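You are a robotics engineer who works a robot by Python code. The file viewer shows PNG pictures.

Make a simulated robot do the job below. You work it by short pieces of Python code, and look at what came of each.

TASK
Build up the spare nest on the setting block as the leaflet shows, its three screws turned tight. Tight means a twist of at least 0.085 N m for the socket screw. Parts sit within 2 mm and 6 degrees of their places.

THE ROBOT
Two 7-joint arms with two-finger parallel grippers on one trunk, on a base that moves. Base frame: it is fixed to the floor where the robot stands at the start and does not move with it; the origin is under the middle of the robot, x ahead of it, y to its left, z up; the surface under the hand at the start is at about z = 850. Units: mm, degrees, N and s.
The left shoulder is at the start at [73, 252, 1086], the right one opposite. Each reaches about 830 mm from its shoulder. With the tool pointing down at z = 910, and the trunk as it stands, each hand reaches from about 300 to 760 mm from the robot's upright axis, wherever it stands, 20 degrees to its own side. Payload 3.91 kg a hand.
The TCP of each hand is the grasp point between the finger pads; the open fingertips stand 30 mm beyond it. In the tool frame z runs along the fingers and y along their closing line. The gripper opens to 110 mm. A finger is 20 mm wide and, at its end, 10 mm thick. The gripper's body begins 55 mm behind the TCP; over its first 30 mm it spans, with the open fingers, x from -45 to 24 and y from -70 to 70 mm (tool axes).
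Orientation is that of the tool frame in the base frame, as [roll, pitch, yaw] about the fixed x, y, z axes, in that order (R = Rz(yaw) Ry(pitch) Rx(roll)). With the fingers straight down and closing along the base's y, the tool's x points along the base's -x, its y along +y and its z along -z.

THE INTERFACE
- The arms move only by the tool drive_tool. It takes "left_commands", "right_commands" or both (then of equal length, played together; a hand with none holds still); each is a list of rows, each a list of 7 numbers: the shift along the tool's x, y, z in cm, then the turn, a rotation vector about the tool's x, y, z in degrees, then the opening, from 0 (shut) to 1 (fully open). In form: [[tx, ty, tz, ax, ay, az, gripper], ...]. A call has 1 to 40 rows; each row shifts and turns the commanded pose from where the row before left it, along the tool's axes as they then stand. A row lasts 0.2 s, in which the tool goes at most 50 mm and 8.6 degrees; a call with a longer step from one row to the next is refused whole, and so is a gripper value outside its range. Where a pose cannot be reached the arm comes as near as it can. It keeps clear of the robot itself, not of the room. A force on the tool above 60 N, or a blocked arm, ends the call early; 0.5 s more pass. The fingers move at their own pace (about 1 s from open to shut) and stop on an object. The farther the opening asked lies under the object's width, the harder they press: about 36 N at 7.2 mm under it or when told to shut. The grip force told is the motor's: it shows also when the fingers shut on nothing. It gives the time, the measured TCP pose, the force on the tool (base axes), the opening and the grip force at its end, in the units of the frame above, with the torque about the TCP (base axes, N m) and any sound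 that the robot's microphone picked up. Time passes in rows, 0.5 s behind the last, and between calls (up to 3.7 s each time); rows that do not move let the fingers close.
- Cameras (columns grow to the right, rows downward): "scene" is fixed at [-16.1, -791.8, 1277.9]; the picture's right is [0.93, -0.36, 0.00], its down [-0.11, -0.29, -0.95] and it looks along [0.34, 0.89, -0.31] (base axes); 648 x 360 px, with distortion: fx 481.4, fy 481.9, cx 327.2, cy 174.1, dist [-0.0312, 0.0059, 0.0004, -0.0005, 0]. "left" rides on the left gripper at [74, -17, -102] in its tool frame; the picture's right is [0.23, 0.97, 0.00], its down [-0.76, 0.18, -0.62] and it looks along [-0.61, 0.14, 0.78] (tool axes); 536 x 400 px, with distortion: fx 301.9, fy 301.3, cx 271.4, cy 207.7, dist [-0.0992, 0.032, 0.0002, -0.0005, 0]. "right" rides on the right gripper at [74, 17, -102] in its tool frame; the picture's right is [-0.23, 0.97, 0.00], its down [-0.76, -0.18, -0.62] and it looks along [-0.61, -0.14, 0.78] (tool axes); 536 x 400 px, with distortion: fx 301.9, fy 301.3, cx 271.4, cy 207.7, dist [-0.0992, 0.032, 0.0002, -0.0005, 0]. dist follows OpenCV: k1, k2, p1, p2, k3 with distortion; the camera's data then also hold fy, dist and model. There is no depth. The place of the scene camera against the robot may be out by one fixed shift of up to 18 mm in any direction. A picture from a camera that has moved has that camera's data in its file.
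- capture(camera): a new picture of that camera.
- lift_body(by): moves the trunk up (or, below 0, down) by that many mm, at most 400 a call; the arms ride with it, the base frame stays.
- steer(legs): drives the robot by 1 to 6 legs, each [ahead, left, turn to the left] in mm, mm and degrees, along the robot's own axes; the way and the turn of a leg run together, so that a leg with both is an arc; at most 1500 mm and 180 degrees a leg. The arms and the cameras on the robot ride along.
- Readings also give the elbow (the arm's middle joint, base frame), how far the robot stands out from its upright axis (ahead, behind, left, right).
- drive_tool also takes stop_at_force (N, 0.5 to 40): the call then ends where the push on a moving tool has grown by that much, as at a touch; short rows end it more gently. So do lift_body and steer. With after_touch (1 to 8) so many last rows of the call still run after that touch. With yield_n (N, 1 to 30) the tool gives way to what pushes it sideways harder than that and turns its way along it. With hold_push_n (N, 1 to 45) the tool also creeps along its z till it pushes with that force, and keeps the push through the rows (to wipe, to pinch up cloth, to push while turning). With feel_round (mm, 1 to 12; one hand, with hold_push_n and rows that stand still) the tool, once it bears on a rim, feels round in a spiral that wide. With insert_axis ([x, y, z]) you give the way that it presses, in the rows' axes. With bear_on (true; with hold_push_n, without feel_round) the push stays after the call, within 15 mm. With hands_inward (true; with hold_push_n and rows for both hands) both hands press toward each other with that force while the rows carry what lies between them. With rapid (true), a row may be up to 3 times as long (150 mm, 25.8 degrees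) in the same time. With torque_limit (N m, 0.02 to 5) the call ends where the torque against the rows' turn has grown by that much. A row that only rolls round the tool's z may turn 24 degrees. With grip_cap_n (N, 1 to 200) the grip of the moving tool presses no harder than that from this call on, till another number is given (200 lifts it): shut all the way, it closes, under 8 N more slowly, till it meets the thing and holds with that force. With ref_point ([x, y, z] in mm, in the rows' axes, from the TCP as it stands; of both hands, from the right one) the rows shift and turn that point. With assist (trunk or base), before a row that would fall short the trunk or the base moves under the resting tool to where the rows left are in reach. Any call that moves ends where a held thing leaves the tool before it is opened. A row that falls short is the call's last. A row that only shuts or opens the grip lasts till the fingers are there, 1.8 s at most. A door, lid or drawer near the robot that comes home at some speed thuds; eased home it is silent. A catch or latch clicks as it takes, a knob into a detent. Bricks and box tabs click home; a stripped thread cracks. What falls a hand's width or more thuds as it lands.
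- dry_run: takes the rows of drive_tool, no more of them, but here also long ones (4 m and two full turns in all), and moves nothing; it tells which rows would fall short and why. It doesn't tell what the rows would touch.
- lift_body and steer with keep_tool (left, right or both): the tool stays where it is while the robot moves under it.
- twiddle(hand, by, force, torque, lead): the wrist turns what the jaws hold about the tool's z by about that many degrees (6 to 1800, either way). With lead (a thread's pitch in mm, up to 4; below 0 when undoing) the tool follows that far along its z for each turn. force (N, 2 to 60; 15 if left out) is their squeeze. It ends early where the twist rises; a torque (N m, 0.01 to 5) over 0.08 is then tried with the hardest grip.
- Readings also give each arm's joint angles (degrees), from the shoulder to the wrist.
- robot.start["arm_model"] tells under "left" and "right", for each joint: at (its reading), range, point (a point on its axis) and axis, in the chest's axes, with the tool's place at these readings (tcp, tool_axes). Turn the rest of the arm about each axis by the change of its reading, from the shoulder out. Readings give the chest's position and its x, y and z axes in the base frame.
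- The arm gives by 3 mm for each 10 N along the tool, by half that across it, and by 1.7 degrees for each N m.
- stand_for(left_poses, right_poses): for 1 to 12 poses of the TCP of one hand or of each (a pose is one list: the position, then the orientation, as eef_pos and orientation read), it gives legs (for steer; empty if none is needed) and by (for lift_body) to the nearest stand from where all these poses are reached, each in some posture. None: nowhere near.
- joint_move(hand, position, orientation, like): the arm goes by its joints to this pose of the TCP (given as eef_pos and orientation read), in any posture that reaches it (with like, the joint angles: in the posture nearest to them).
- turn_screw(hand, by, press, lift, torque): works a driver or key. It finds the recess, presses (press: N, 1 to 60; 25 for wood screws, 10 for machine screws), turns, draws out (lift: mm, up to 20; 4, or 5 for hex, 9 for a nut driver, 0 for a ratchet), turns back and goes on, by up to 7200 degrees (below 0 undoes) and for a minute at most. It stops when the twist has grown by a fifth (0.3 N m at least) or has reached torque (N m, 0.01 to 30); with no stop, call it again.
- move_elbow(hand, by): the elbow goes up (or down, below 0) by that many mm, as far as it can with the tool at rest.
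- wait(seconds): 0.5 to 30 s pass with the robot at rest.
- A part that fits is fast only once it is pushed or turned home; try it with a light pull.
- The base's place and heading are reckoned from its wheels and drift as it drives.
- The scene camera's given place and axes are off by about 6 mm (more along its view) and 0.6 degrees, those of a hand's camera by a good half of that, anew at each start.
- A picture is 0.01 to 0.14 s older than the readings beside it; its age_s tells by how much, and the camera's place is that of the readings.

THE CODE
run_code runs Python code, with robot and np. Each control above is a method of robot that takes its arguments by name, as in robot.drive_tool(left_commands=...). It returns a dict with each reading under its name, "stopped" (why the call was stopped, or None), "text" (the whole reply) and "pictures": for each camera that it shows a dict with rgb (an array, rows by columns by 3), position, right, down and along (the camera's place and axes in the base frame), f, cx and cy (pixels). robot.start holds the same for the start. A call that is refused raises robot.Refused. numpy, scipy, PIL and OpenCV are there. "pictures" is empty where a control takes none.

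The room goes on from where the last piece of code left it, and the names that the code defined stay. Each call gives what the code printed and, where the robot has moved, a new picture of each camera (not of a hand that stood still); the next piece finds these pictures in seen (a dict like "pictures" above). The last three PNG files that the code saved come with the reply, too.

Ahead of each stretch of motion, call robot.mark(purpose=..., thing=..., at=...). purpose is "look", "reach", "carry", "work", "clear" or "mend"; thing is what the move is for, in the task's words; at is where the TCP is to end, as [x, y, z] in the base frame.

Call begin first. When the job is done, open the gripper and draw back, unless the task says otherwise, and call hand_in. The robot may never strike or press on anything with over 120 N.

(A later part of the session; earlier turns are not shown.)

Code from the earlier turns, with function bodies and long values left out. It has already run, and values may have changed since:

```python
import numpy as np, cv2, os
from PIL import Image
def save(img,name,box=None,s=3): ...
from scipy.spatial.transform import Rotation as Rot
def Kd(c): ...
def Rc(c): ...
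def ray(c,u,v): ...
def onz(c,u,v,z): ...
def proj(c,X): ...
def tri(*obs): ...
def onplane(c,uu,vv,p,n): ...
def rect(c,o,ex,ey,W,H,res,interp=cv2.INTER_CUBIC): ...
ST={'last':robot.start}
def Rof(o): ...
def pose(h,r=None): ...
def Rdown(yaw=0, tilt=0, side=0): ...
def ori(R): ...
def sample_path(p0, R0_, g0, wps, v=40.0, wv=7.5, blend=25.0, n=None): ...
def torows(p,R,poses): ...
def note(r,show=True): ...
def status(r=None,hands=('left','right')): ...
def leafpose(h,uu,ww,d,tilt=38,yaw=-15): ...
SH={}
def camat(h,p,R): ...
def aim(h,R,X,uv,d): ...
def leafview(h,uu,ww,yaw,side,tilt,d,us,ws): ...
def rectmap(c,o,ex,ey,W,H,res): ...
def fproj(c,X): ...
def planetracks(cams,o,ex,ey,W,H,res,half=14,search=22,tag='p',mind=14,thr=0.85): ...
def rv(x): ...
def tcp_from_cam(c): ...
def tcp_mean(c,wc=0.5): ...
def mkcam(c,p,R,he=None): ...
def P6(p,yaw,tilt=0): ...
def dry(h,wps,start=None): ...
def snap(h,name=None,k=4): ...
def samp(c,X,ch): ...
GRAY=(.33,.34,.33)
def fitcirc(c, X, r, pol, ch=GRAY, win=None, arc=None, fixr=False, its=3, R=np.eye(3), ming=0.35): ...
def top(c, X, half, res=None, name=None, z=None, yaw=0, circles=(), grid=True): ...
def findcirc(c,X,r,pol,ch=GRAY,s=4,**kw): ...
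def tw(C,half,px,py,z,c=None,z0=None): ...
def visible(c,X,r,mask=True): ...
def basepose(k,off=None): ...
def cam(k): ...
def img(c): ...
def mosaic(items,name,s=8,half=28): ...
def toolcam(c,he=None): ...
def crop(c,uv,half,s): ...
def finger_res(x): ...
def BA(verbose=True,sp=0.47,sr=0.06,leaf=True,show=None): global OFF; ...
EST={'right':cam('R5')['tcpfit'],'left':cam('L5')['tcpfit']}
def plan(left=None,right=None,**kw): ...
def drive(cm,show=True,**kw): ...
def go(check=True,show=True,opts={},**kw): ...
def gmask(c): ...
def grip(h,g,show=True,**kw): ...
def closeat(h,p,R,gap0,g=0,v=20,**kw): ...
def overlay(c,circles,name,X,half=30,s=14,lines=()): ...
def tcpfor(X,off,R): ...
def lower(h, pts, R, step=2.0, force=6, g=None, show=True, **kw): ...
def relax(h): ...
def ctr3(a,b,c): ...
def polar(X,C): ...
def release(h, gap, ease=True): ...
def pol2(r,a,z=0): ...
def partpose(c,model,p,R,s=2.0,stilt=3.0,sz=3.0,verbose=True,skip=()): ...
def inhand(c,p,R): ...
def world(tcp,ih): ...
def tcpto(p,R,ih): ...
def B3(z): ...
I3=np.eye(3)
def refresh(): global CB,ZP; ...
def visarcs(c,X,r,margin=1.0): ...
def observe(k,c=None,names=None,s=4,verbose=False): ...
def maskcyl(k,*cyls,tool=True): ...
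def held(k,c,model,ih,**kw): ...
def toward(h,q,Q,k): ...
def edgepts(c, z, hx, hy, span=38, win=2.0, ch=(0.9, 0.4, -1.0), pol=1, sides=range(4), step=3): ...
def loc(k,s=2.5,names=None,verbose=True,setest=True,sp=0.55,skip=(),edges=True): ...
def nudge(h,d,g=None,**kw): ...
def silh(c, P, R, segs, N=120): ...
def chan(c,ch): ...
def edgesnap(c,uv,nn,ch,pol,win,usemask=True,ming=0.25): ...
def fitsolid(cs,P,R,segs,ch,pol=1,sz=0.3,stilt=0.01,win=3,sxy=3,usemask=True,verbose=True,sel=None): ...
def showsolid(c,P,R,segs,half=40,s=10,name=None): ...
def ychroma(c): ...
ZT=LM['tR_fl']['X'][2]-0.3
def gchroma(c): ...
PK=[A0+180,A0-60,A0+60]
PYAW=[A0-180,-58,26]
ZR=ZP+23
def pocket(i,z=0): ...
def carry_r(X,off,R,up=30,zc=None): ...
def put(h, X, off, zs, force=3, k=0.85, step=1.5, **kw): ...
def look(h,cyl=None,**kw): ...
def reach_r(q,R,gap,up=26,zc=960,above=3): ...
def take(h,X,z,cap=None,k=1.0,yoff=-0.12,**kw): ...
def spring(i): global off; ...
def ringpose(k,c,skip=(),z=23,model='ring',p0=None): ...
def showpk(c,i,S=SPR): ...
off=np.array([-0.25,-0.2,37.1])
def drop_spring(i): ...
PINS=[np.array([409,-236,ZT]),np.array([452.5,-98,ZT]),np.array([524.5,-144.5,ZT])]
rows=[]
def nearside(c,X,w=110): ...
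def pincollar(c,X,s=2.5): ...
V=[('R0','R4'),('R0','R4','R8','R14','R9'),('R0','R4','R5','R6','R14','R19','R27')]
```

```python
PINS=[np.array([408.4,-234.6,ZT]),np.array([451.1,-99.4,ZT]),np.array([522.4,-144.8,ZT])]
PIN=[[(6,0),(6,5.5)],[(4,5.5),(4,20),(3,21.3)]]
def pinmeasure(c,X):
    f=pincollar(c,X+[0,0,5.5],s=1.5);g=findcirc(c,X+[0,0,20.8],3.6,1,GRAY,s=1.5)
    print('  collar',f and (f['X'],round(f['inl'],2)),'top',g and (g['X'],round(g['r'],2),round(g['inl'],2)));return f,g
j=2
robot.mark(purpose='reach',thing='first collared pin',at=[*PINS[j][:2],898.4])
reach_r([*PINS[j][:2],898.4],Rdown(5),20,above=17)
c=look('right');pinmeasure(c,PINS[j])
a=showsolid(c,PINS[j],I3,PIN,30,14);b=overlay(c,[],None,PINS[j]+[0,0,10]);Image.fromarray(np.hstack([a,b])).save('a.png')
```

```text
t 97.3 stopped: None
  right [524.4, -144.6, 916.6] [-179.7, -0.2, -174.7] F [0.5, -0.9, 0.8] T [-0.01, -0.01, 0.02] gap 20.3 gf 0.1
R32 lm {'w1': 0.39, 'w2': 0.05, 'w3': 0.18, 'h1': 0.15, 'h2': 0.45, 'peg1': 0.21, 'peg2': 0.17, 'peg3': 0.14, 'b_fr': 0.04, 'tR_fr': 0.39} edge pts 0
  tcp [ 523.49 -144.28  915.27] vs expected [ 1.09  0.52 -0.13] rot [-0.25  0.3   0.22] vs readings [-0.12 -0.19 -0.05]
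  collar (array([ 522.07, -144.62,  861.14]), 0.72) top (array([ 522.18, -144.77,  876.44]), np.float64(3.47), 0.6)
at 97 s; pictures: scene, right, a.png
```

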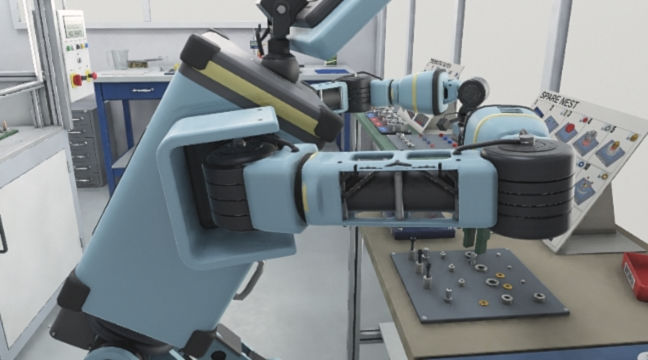

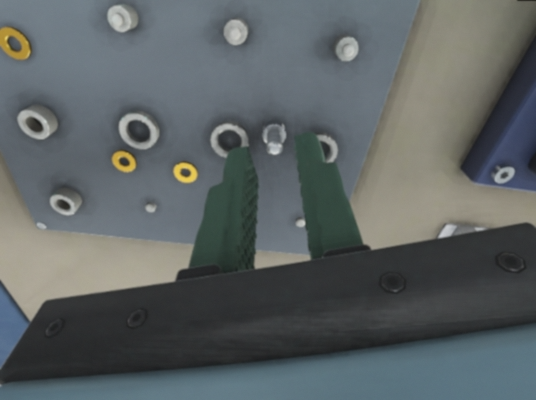

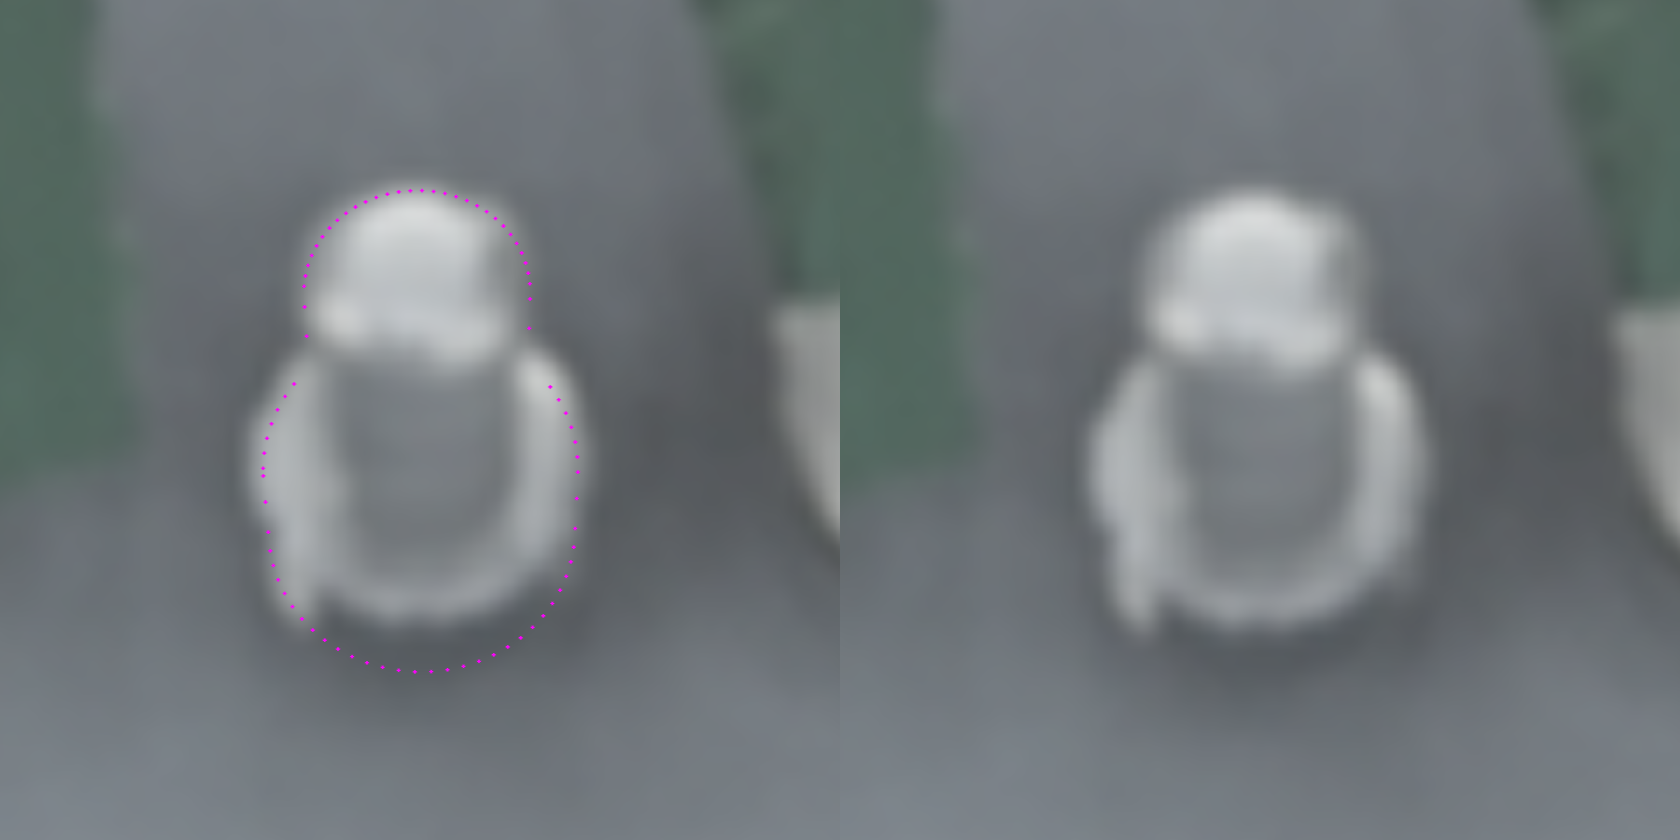

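```python
PIN=[[(6.2,0),(6.2,5.5)],[(4,5.5),(4,20),(3,21.3)]]
def pin_take(j,i,nm,X):
    global off
    take('right',X,898.4,cap=22)
    c=look('right');off=inhand(c,X,I3)[0];print('in hand',off);off[1]=-0.15
    assert 6<ST['last']['right_finger_gap']<8.5
    a0=showsolid(c,X,I3,PIN,30,10)
    robot.mark(purpose='carry',thing=nm,at=list(pocket(i,35)))
    carry_r(pocket(i,6),off,Rdown(PYAW[i]),zc=972)
    c=look('right');ringpose(c['name'],c,skip=(8,))
    p,R=EST['right'];print('tip - pocket',p+R@off-pocket(i))
    tc=toolcam(SH[c['name']])
    g=fitcirc(tc,off-[0,0,20.8],3.6,1,GRAY,arc=[(130,230)],fixr=True);f=fitcirc(tc,off-[0,0,5.5],5.9,1,GRAY,arc=[(-60,30)],fixr=True);print('top',g and g['X'],'collar',f and f['X'])
    a=showsolid(c,p+R@off,I3,PIN,30,10);b=overlay(c,[(pocket(i),6.55,(0,255,255))],None,p+R@off+[0,0,9],30,10);Image.fromarray(np.hstack([a0,a,b])).save('a.png')
pin_take(2,2,'first collared pin',np.array([522.22,-144.72,ZT]))
```

```text
t 99.3 stopped: None
  right [522.9, -143.1, 899.3] [-179.7, -0.3, -174.7] F [-0.5, 0.0, 0.7] T [0.0, 0.01, 0.03] gap 6.9 gf 21.1
R33 lm {'w2': 0.05, 'w3': 0.15, 'h1': 0.28, 'h2': 0.65, 'peg1': 0.2, 'peg2': 0.12, 'peg3': 0.07, 'b_fr': 0.07, 'tR_fr': 0.65} edge pts 0
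  tcp [ 522.23 -143.97  898.55] vs expected [0.02 0.63 0.15] rot [-0.02 -0.04  0.02] vs readings [-0.08 -0.38  0.13]
in hand [-0.14 -0.57 42.91]
t 101.3 stopped: None
  right [503.0, 34.9, 951.3] [179.7, 0.3, -154.3] F [1.0, 0.3, 0.0] T [0.01, -0.01, -0.03] gap 6.9 gf 21.1
R34 lm {'h3': 0.2, 'peg3': 0.11, 'tR_fl': 0.17, 'tL_nr': 0.3, 'b_nr': 0.12, 'b_nl': 0.04, 'b_fr': 0.14} edge pts 65
  tcp [502.91  35.17 950.14] vs expected [-0.07 -1.84  1.07] rot [ 0.2  -0.02 -0.28] vs readings [ 0.26  0.36 -0.1 ]
  part [525.53  58.66 900.19] rot [-0.   -0.01  0.16] res {0: 0.02, 3: 0.05, 7: 0.03}
   ring off centre [0.13 0.1 ] top over plate 23.03
tip - pocket [-0.05 -1.69  7.07]
top [ 0.   -0.23 22.11] collar None
at 101 s; pictures: scene, right, a.png
```

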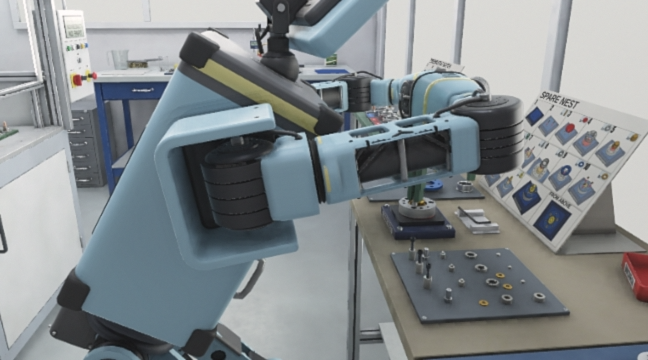

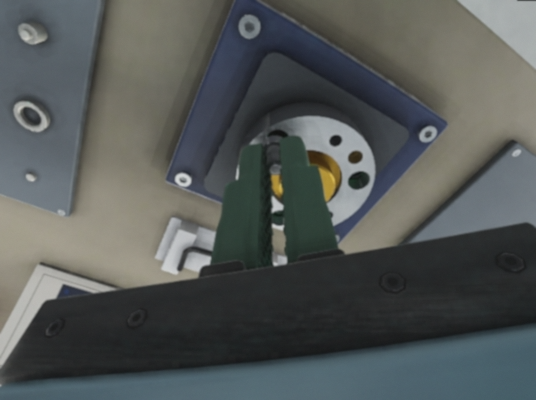

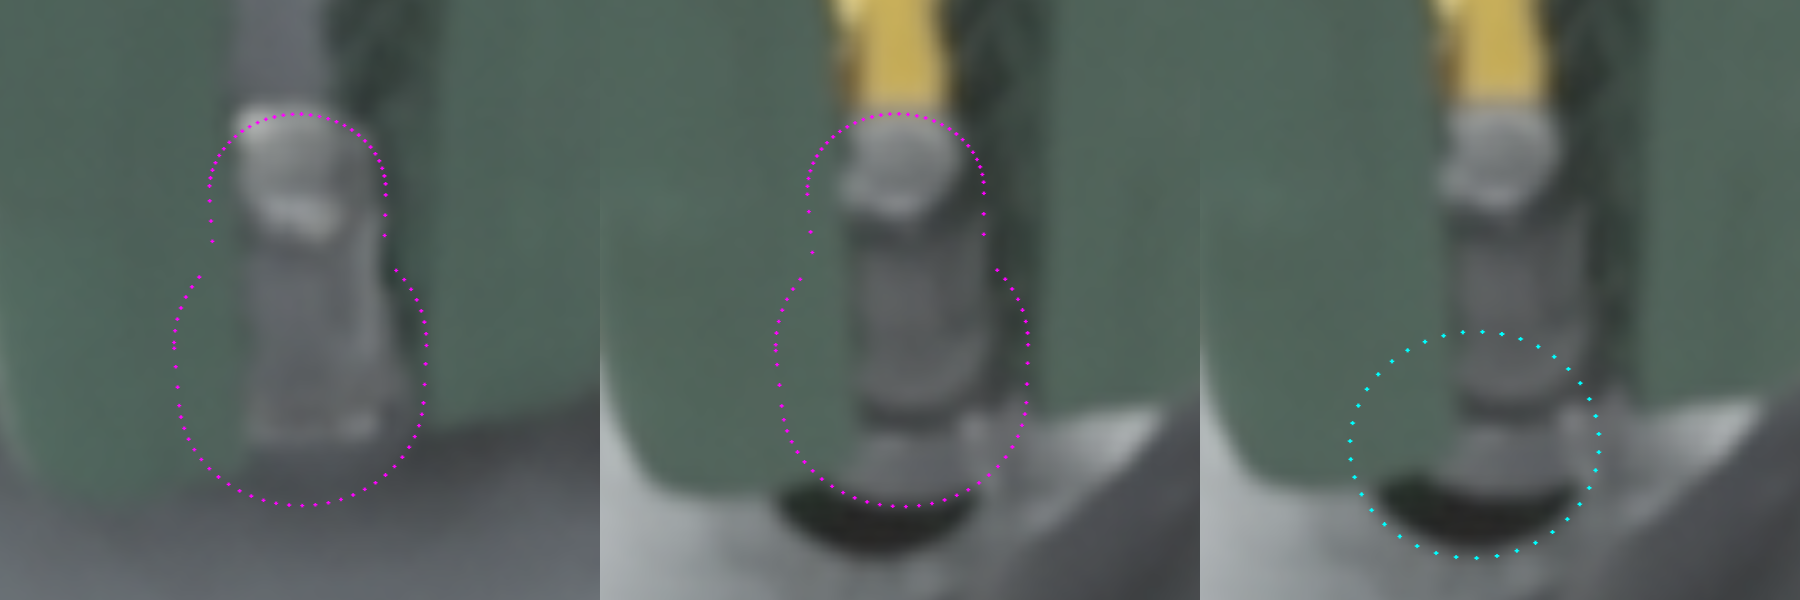

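```python
RO=np.array([0.05,0.1,0])
def pin_put(i,nm):
    put('right',pocket(i)+RO,off,[1.8],step=2)
    c=look('right');p,R=EST['right'];e=p+R@off-pocket(i)-RO;print('tip - pocket',e)
    r=put('right',pocket(i)+RO,off,[0.5,-8.6],k=0.7)
    c=look('right');p,R=EST['right'];e=p+R@off-pocket(i)-RO;print('tip - pocket',e)
    a=showsolid(c,p+R@off,I3,PIN,30,14)
    if e[2]<-6.5:
        robot.mark(purpose='clear',thing=nm,at=list(p+[0,0,28]))
        release('right',19);c=look('right',verbose=False)
    b=showsolid(c,pocket(i,-8)+RO,I3,PIN,30,14);Image.fromarray(np.hstack([a,b])).save('a.png')
pin_put(2,'first collared pin')
```

```text
t 102.4 stopped: None
  right [502.6, 37.6, 945.3] [179.7, 0.3, -154.3] F [0.2, 0.6, 0.0] T [-0.01, 0.0, 0.02] gap 6.9 gf 21.6
R35 lm {'h3': 0.11, 'peg3': 0.15, 'tR_fl': 0.47, 'tL_nr': 0.14, 'b_nr': 0.08, 'b_nl': 0.03, 'b_fr': 0.06} edge pts 64
  tcp [502.63  36.57 944.2 ] vs expected [-0.37 -0.12 -0.67] rot [ 0.02  0.   -0.04] vs readings [ 0.4  -0.72 -0.35]
tip - pocket [-0.39 -0.37  1.13]
t 103.7 stopped: stopped in row 4 (right hand): the force on the tool changed by as much as was asked; the commanded pose now lies on the row's line, as far along as the tool got
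  right [503.9, 37.8, 941.5] [179.7, 0.3, -154.3] F [0.5, 0.5, -0.1] T [0.0, -0.03, 0.03] gap 6.9 gf 21.0
   * ["stopped in row 4 (right hand): the force on the tool changed by as much as was asked; the commanded pose now lies on the row's line, as far along as the tool got"]
R36 lm {'h3': 0.23, 'peg3': 0.42, 'tR_fl': 0.22, 'tL_nr': 0.12, 'b_nr': 0.05, 'b_nl': 0.03, 'b_fr': 0.03} edge pts 64
  tcp [503.43  37.35 941.71] vs expected [-0.47 -0.45  0.21] rot [-0.13  0.09 -0.04] vs readings [-0.25 -0.24  0.26]
tip - pocket [ 0.44  0.44 -1.36]
at 104 s; pictures: scene, right, a.png
```

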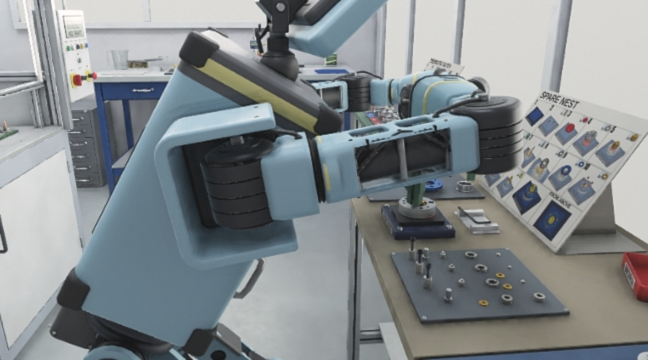

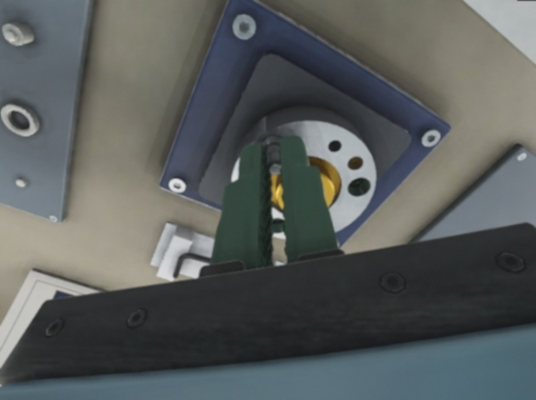

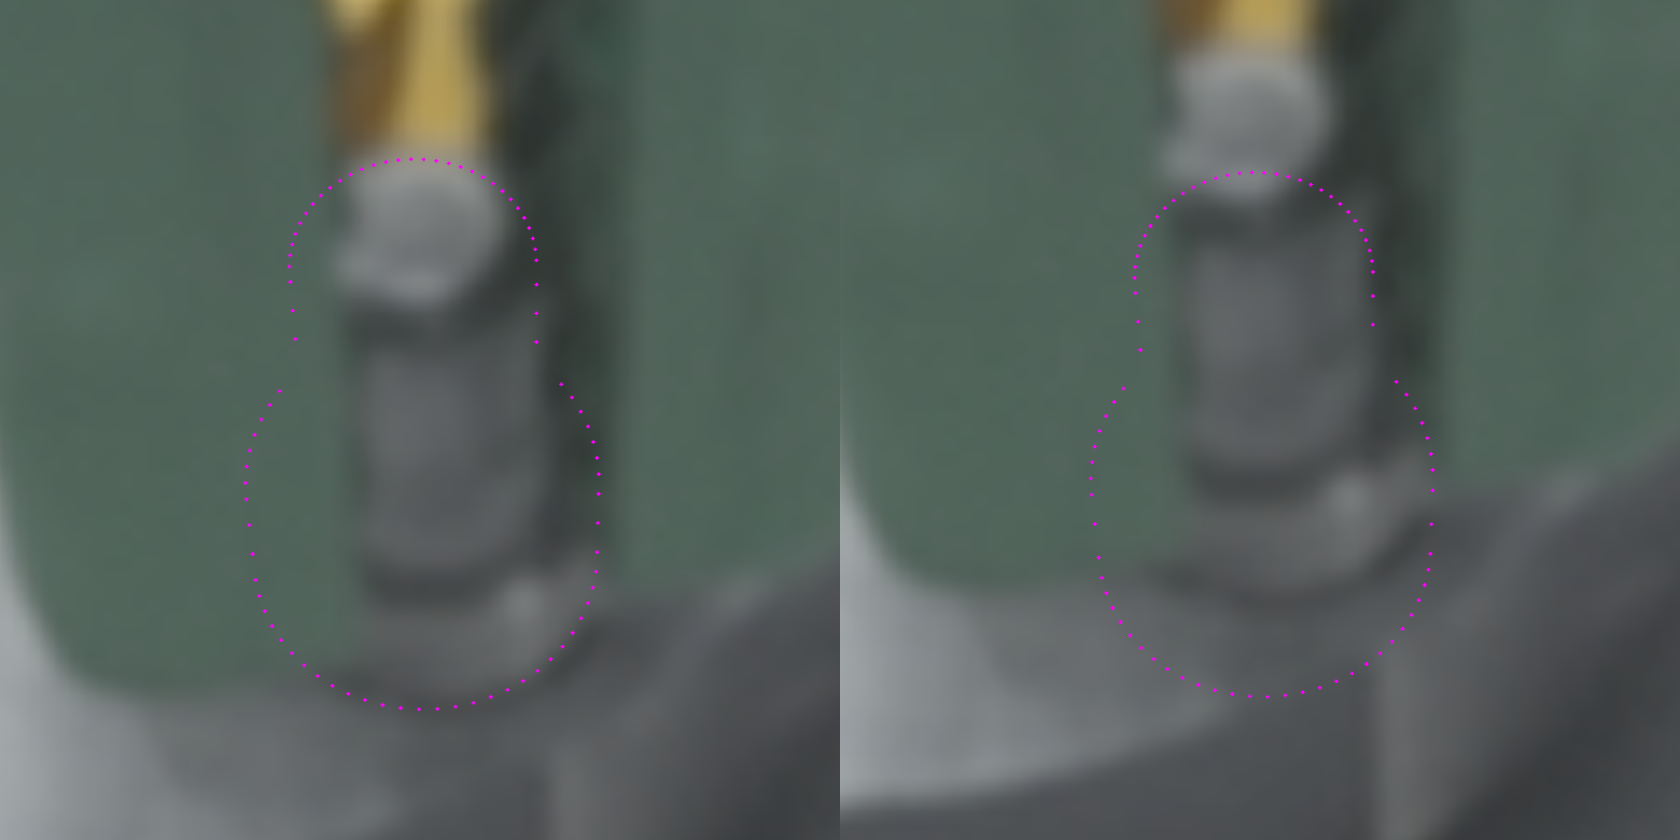

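```python
def pin_finish(i,nm):
    r=put('right',pocket(i)+RO,off,[EST['right'][0][2]-off[2]-ZR,-8.6],k=0.85,force=4)
    c=look('right');p,R=EST['right'];e=p+R@off-pocket(i)-RO;print('tip - pocket',e)
    a=showsolid(c,p+R@off,I3,PIN,30,14)
    if e[2]<-6.5:
        robot.mark(purpose='clear',thing=nm,at=list(p+[0,0,28]))
        release('right',19);c=look('right',verbose=False)
    b=showsolid(c,pocket(i,-8)+RO,I3,PIN,30,14);Image.fromarray(np.hstack([a,b])).save('a.png')
pin_finish(2,'first collared pin')
```

```text
t 105.2 stopped: None
  right [502.6, 36.5, 935.8] [179.7, 0.3, -154.3] F [-0.1, -0.1, 2.4] T [0.0, 0.02, 0.01] gap 6.9 gf 21.3
R37 lm {'h3': 0.45, 'peg3': 0.63, 'tR_fl': 0.3, 'tL_nr': 0.29, 'b_nr': 0.12, 'b_nl': 0.01, 'b_fr': 0.09} edge pts 60
  tcp [503.09  36.59 935.45] vs expected [ 0.04 -0.38  0.99] rot [ 0.01  0.01 -0.02] vs readings [-0.01 -0.08  0.71]
tip - pocket [ 0.1  -0.31 -7.61]
at 106 s; pictures: scene, right, a.png
```

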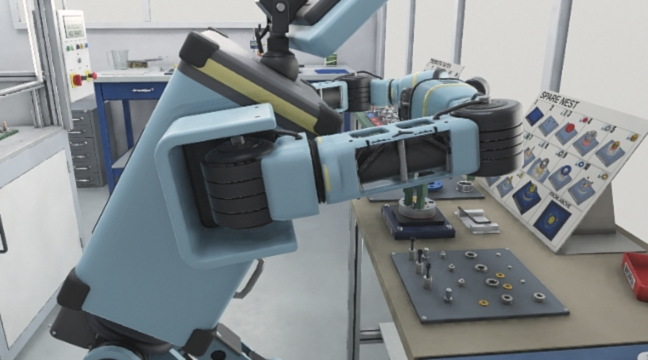

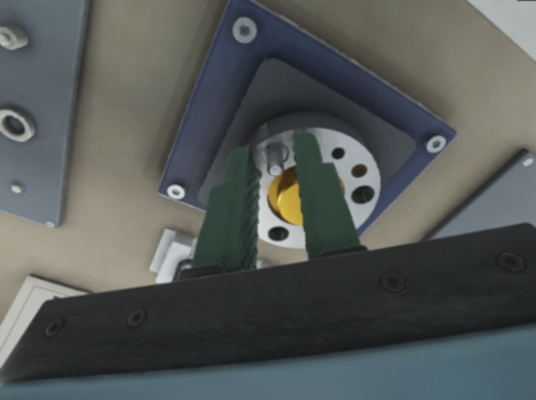

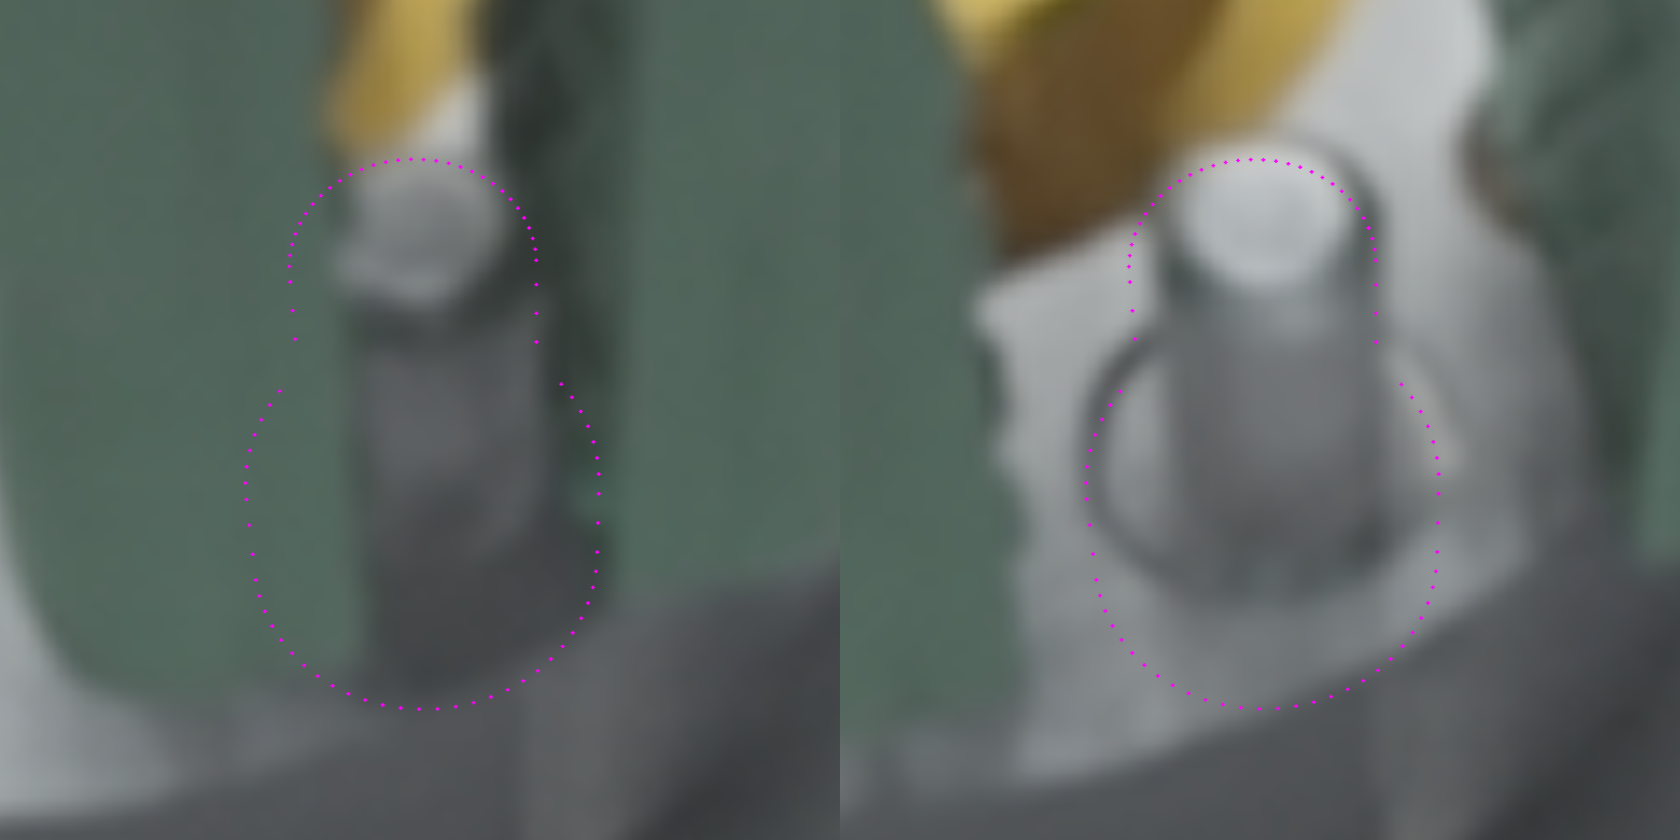

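```python
j=0
robot.mark(purpose='reach',thing='second collared pin',at=[*PINS[j][:2],898.4])
reach_r([*PINS[j][:2],898.4],Rdown(-10),19,above=18,up=28)
c=look('right');f,g=pinmeasure(c,PINS[j])
a=showsolid(c,PINS[j],I3,PIN,30,14);b=overlay(c,[],None,PINS[j]+[0,0,10]);Image.fromarray(np.hstack([a,b])).save('a.png')
```

```text
t 108.3 stopped: None
  right [410.2, -235.8, 917.2] [-180.0, -0.2, 170.1] F [-0.3, 0.0, 0.3] T [0.01, 0.01, -0.02] gap 18.9 gf 0.1
R39 lm {'w1': 0.39, 'peg1': 0.15, 'peg2': 0.11, 'peg3': 0.12, 'tR_nr': 0.87} edge pts 0
  tcp [ 409.75 -234.84  916.3 ] vs expected [ 1.35 -0.24 -0.1 ] rot [0.05 0.22 0.16] vs readings [-0.18  0.42  0.32]
  collar (array([ 407.9 , -234.51,  861.14]), 1.0) top (array([ 407.97, -234.85,  876.44]), np.float64(3.72), 0.57)
at 108 s; pictures: scene, right, a.png
```

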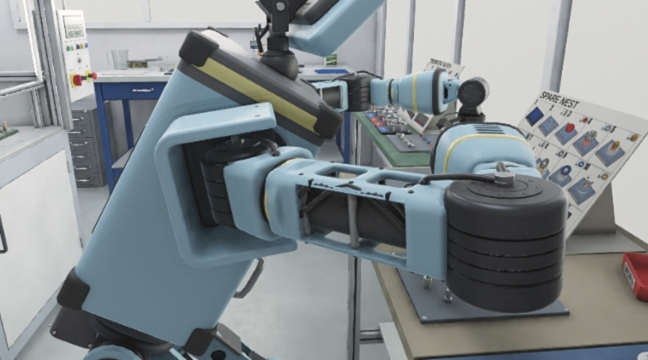

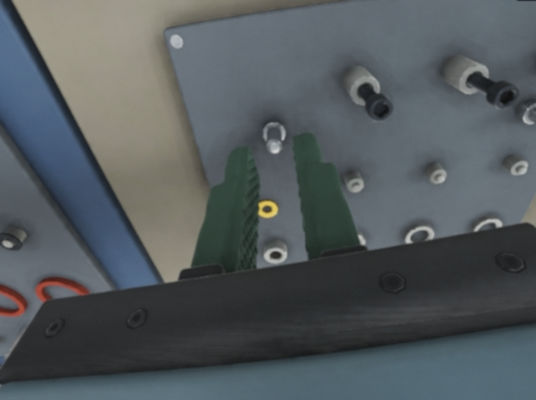

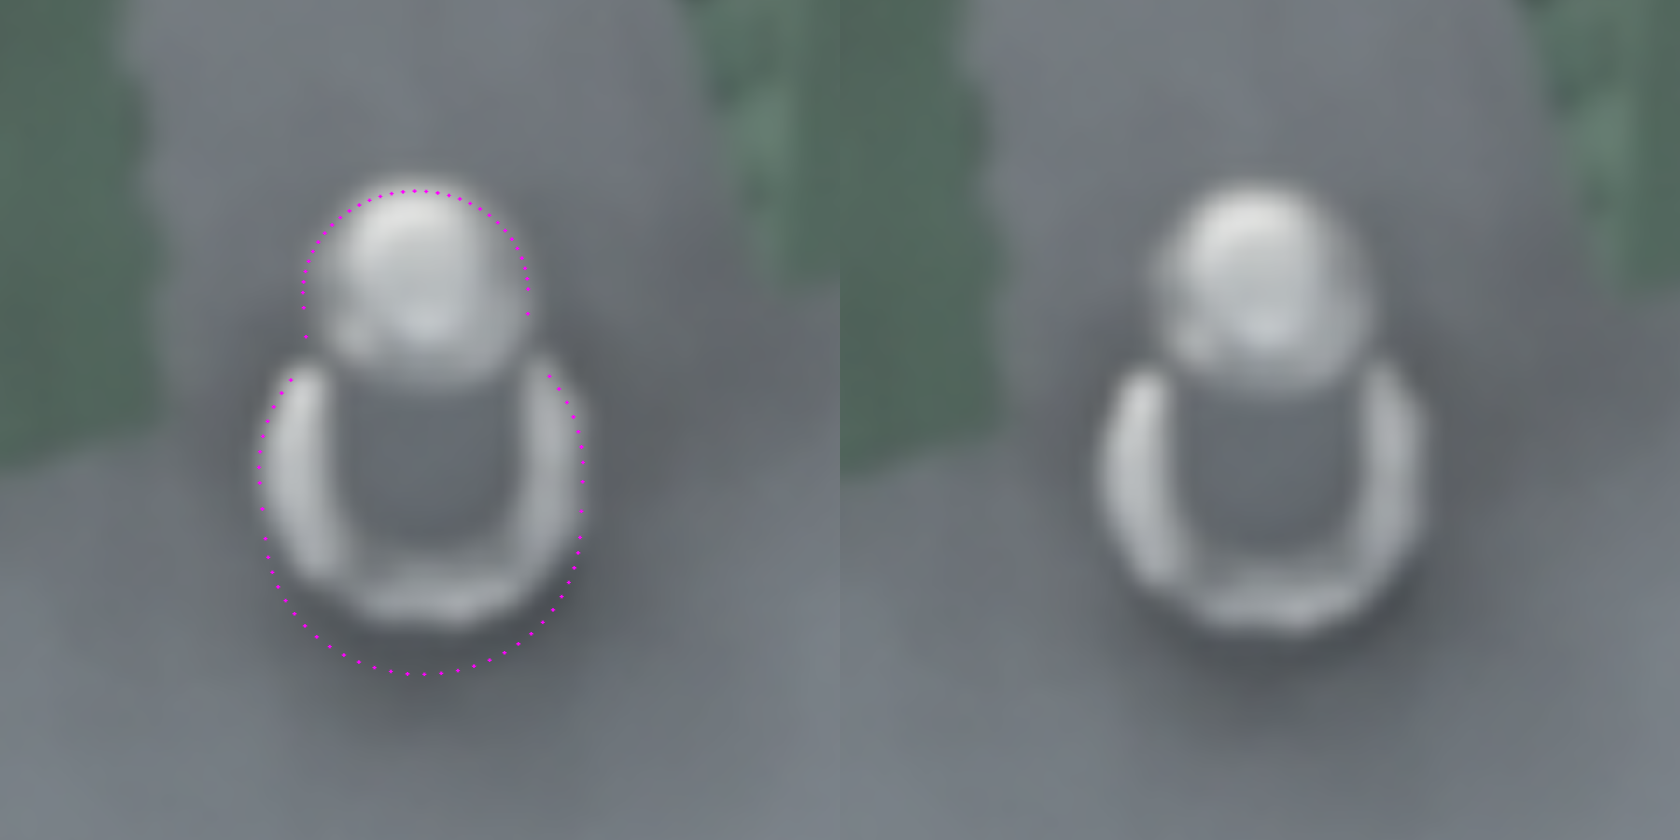

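```python
def carry_r(X,off,R,up=45,zc=None):
    p,R0_=EST['right'];q=tcpfor(X,off,R);zc=zc or max(q[2]+20,962)
    d=(q-p)*[1,1,0];d/=np.linalg.norm(d)
    Rm=rv(0.1*np.degrees(Rot.from_matrix(R@R0_.T).as_rotvec()))@R0_
    go(right=[(p+[0,0,up],None,None),(np.r_[p[:2]+d[:2]*35,zc],Rm,None),(np.r_[q[:2]-d[:2]*8,zc],R,None),(q,R,None)],blend=13)
pin_take(0,0,'second collared pin',np.array([408.05,-234.62,ZT]))
```

```text
t 110.3 stopped: None
  right [409.6, -234.7, 899.7] [-179.9, -0.2, 170.2] F [-0.6, -0.2, -0.3] T [-0.01, -0.02, 0.01] gap 6.5 gf 25.7
R40 lm {'peg1': 0.27, 'peg2': 0.13, 'tR_nr': 0.61} edge pts 0
  tcp [ 408.66 -234.38  898.35] vs expected [ 0.59  0.12 -0.05] rot [-0.12  0.01  0.  ] vs readings [-0.27  0.63 -0.49]
in hand [ 0.4  -0.25 42.71]
t 113.1 stopped: None
  right [555.7, 51.6, 950.2] [-179.8, 0.3, 164.3] F [-0.2, 0.0, 1.2] T [0.03, -0.01, -0.01] gap 6.5 gf 25.3
R41 lm {'w3': 0.08, 'h2': 0.06, 'h3': 0.07, 'peg3': 0.06, 'tR_fl': 0.42, 'b_fr': 0.1, 'b_fl': 0.1} edge pts 49
  tcp [555.27  51.77 949.65] vs expected [-0.38  1.61  0.78] rot [-0.23 -0.11  0.04] vs readings [-0.43  0.12 -0.13]
  part [525.53  58.68 900.23] rot [ 0.   -0.01  0.2 ] res {0: 0.01, 1: 0.08, 2: 0.03, 4: 0.03, 5: 0.07, 7: 0.02}
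   ring off centre [0.14 0.13] top over plate 23.07
tip - pocket [-0.3   1.44  6.78]
top [ 0.65  0.33 21.91] collar [ 0.62 -0.71 37.21]
at 113 s; pictures: scene, right, a.png
```

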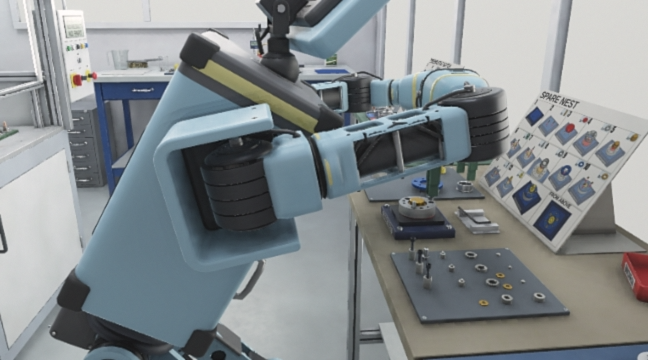

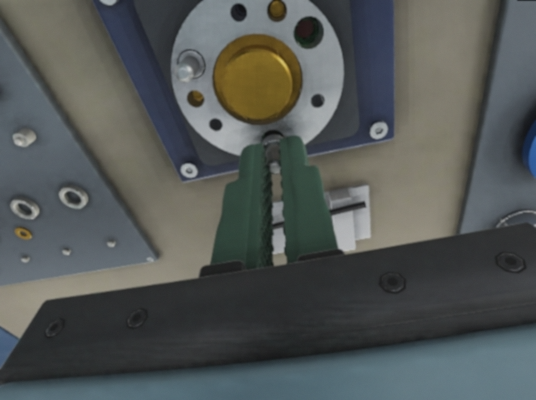

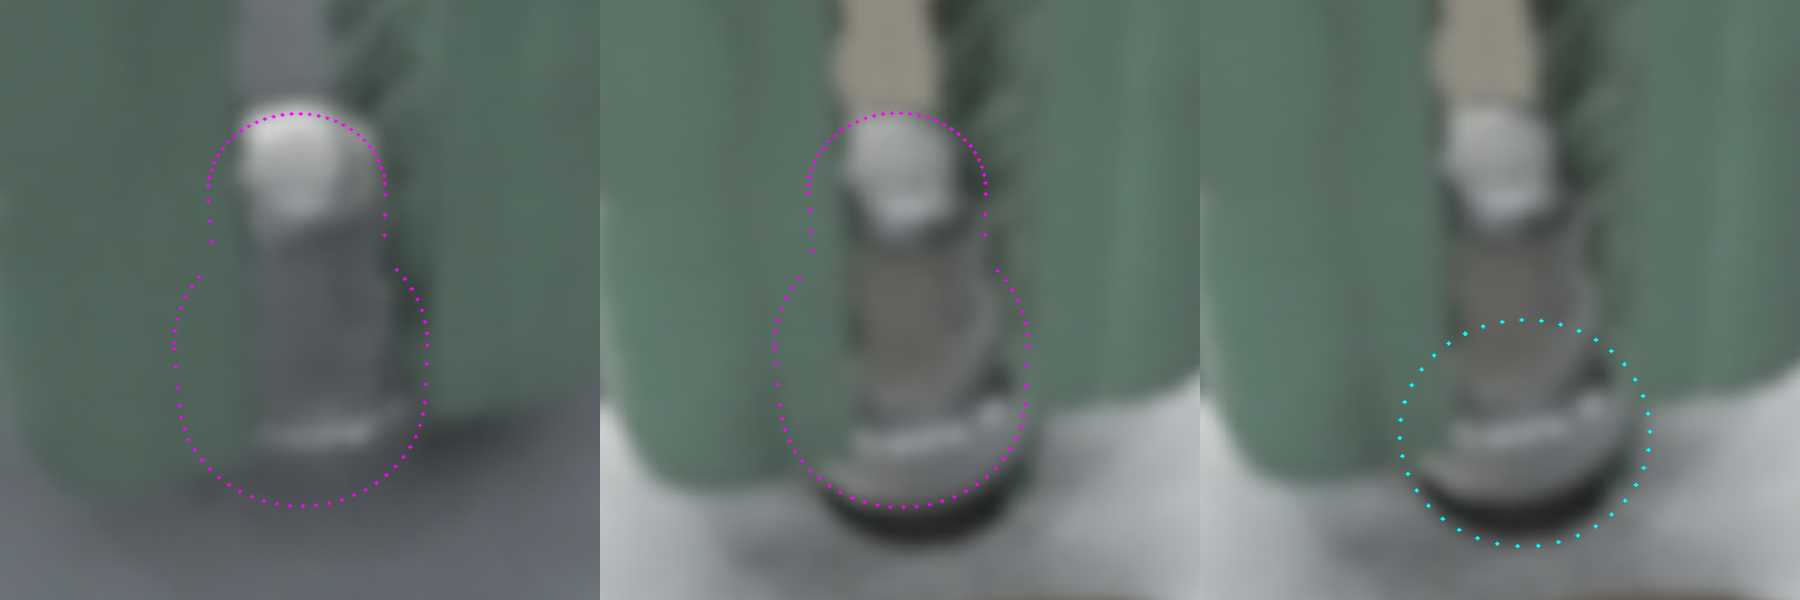

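```python
RINGP=ringpose('R41',cam('R41'),skip=(8,));RO=np.zeros(3)
def pocket(i,z=0):
    X=RINGP[0]+RINGP[1]@pol2(31,PK[i]);X[2]=ZR+z;return X
def pin_put(i,nm):
    put('right',pocket(i),off,[2.0],step=2,k=0.95)
    c=look('right');p,R=EST['right'];e=p+R@off-pocket(i);print('tip - pocket',e)
    r=put('right',pocket(i),off,[0.7,-8.3],k=0.5,force=4)
    c=look('right');p,R=EST['right'];e=p+R@off-pocket(i);print('tip - pocket',e)
    a=showsolid(c,p+R@off,I3,PIN,30,14)
    if e[2]<-6.5:
        robot.mark(purpose='clear',thing=nm,at=list(p+[0,0,28]))
        release('right',19);c=look('right',verbose=False)
    b=showsolid(c,pocket(i,-7.5),I3,PIN,30,14);Image.fromarray(np.hstack([a,b])).save('a.png')
pin_put(0,'second collared pin')
```

```text
part [525.53  58.68 900.23] rot [ 0.   -0.01  0.2 ] res {0: 0.01, 1: 0.08, 2: 0.03, 4: 0.03, 5: 0.07, 7: 0.02}
   ring off centre [0.14 0.13] top over plate 23.07
t 114.0 stopped: None
  right [555.4, 50.5, 945.7] [-179.9, 0.3, 164.3] F [-0.4, -0.5, 0.2] T [0.0, -0.02, 0.02] gap 6.5 gf 25.3
R42 lm {'w3': 0.1, 'h2': 0.37, 'h3': 0.13, 'peg3': 0.12, 'tR_fl': 0.24, 'b_fr': 0.04, 'b_fl': 0.11} edge pts 51
  tcp [554.81  50.76 945.16] vs expected [-0.9   0.14  0.29] rot [ 0.08 -0.01  0.04] vs readings [-0.34  0.48  0.16]
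tip - pocket [-0.91  0.25  2.29]
t 115.8 stopped: None
  right [555.3, 49.9, 936.1] [-179.9, 0.3, 164.3] F [-0.8, 0.1, 3.6] T [0.01, 0.02, 0.0] gap 6.5 gf 25.8
R43 lm {'w3': 0.04, 'h2': 0.12, 'h3': 0.14, 'peg3': 0.67, 'b_fr': 0.09, 'b_fl': 0.2} edge pts 49
  tcp [555.54  50.3  935.39] vs expected [ 0.27 -0.34  0.82] rot [-0.01 -0.07  0.01] vs readings [ 0.32 -0.1  -0.43]
tip - pocket [-0.13 -0.22 -7.48]
at 117 s; pictures: scene, right, a.png
```

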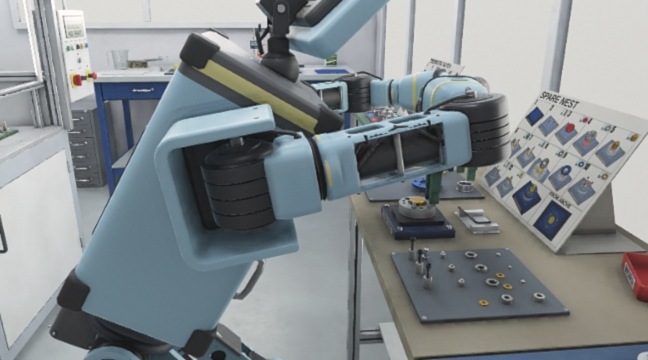

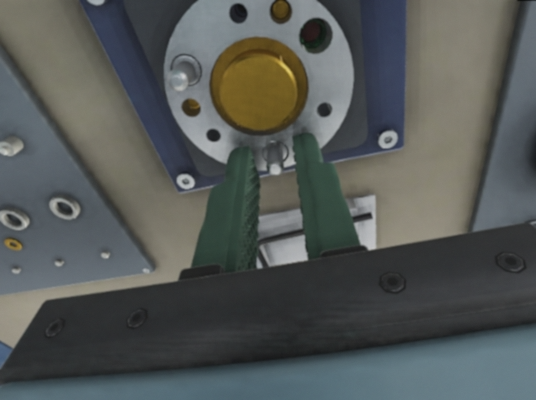

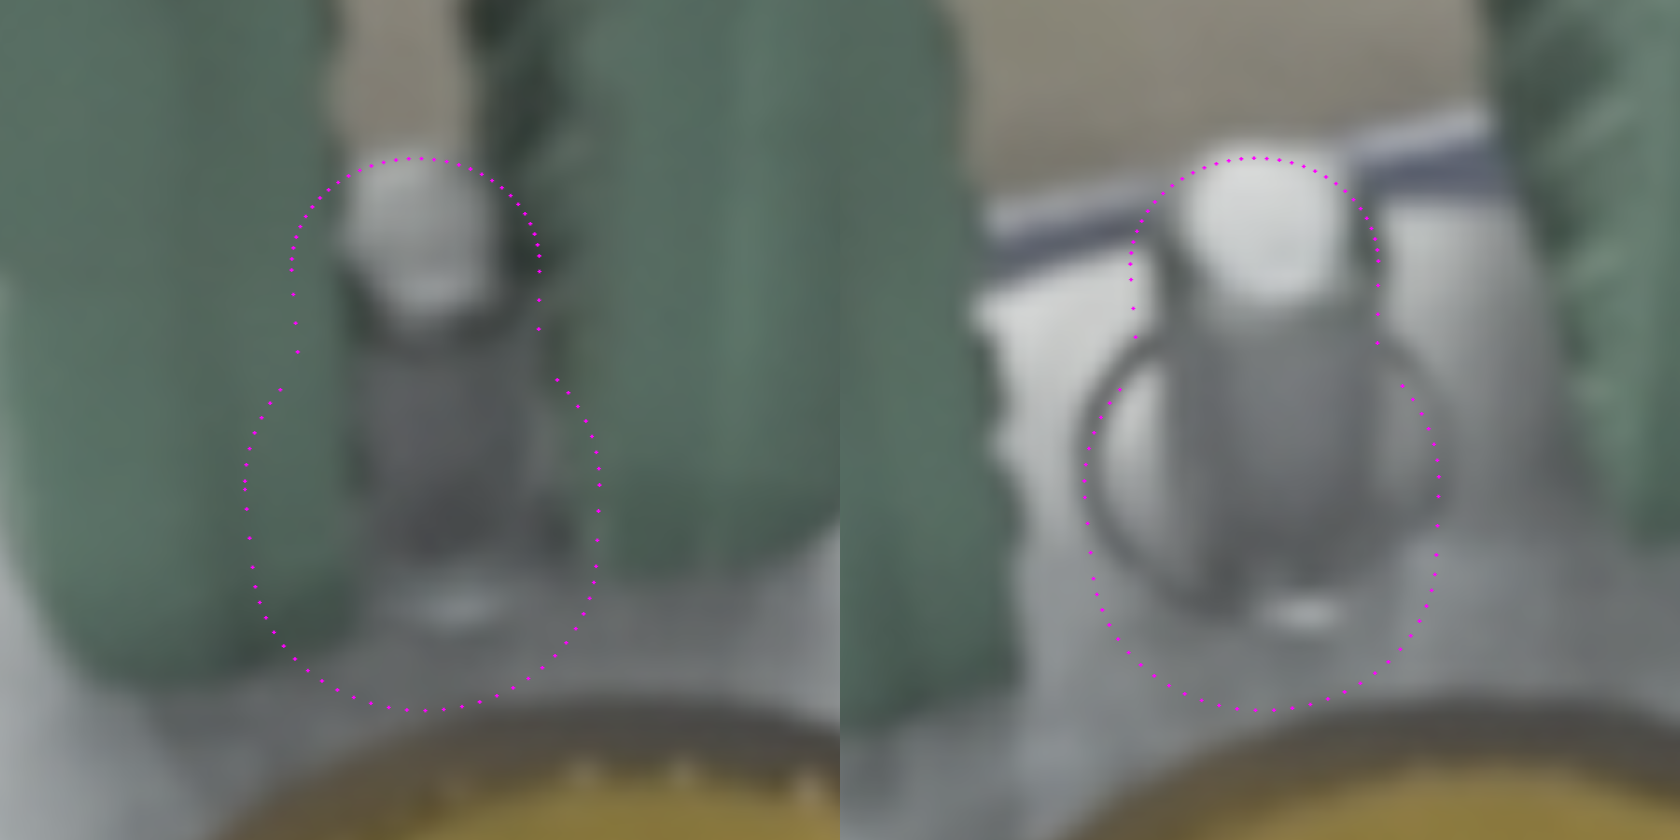

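```python
j=1
robot.mark(purpose='reach',thing='third collared pin',at=[*PINS[j][:2],898.4])
reach_r([*PINS[j][:2],898.4],Rdown(-23),19,above=18,up=28)
c=look('right');f,g=pinmeasure(c,PINS[j])
a=showsolid(c,PINS[j],I3,PIN,30,14);b=overlay(c,[],None,PINS[j]+[0,0,10]);Image.fromarray(np.hstack([a,b])).save('a.png')
```

```text
t 118.6 stopped: None
  right [450.2, -98.7, 916.8] [179.6, -0.1, 157.2] F [0.2, 0.0, 0.9] T [0.0, 0.0, -0.04] gap 18.5 gf 0.1
R45 lm {'w1': 0.2, 'peg1': 0.16, 'peg3': 0.33, 'tR_nl': 0.39, 'b_nr': 0.32, 'b_fr': 0.07} edge pts 0
  tcp [450.5  -98.8  915.46] vs expected [-0.6   0.6  -0.94] rot [ 0.47 -0.04  0.27] vs readings [ 0.85 -0.52 -0.35]
  collar (array([451.01, -98.93, 861.14]), 0.78) top (array([450.94, -99.24, 876.44]), np.float64(3.56), 0.34)
at 119 s; pictures: scene, right, a.png
```

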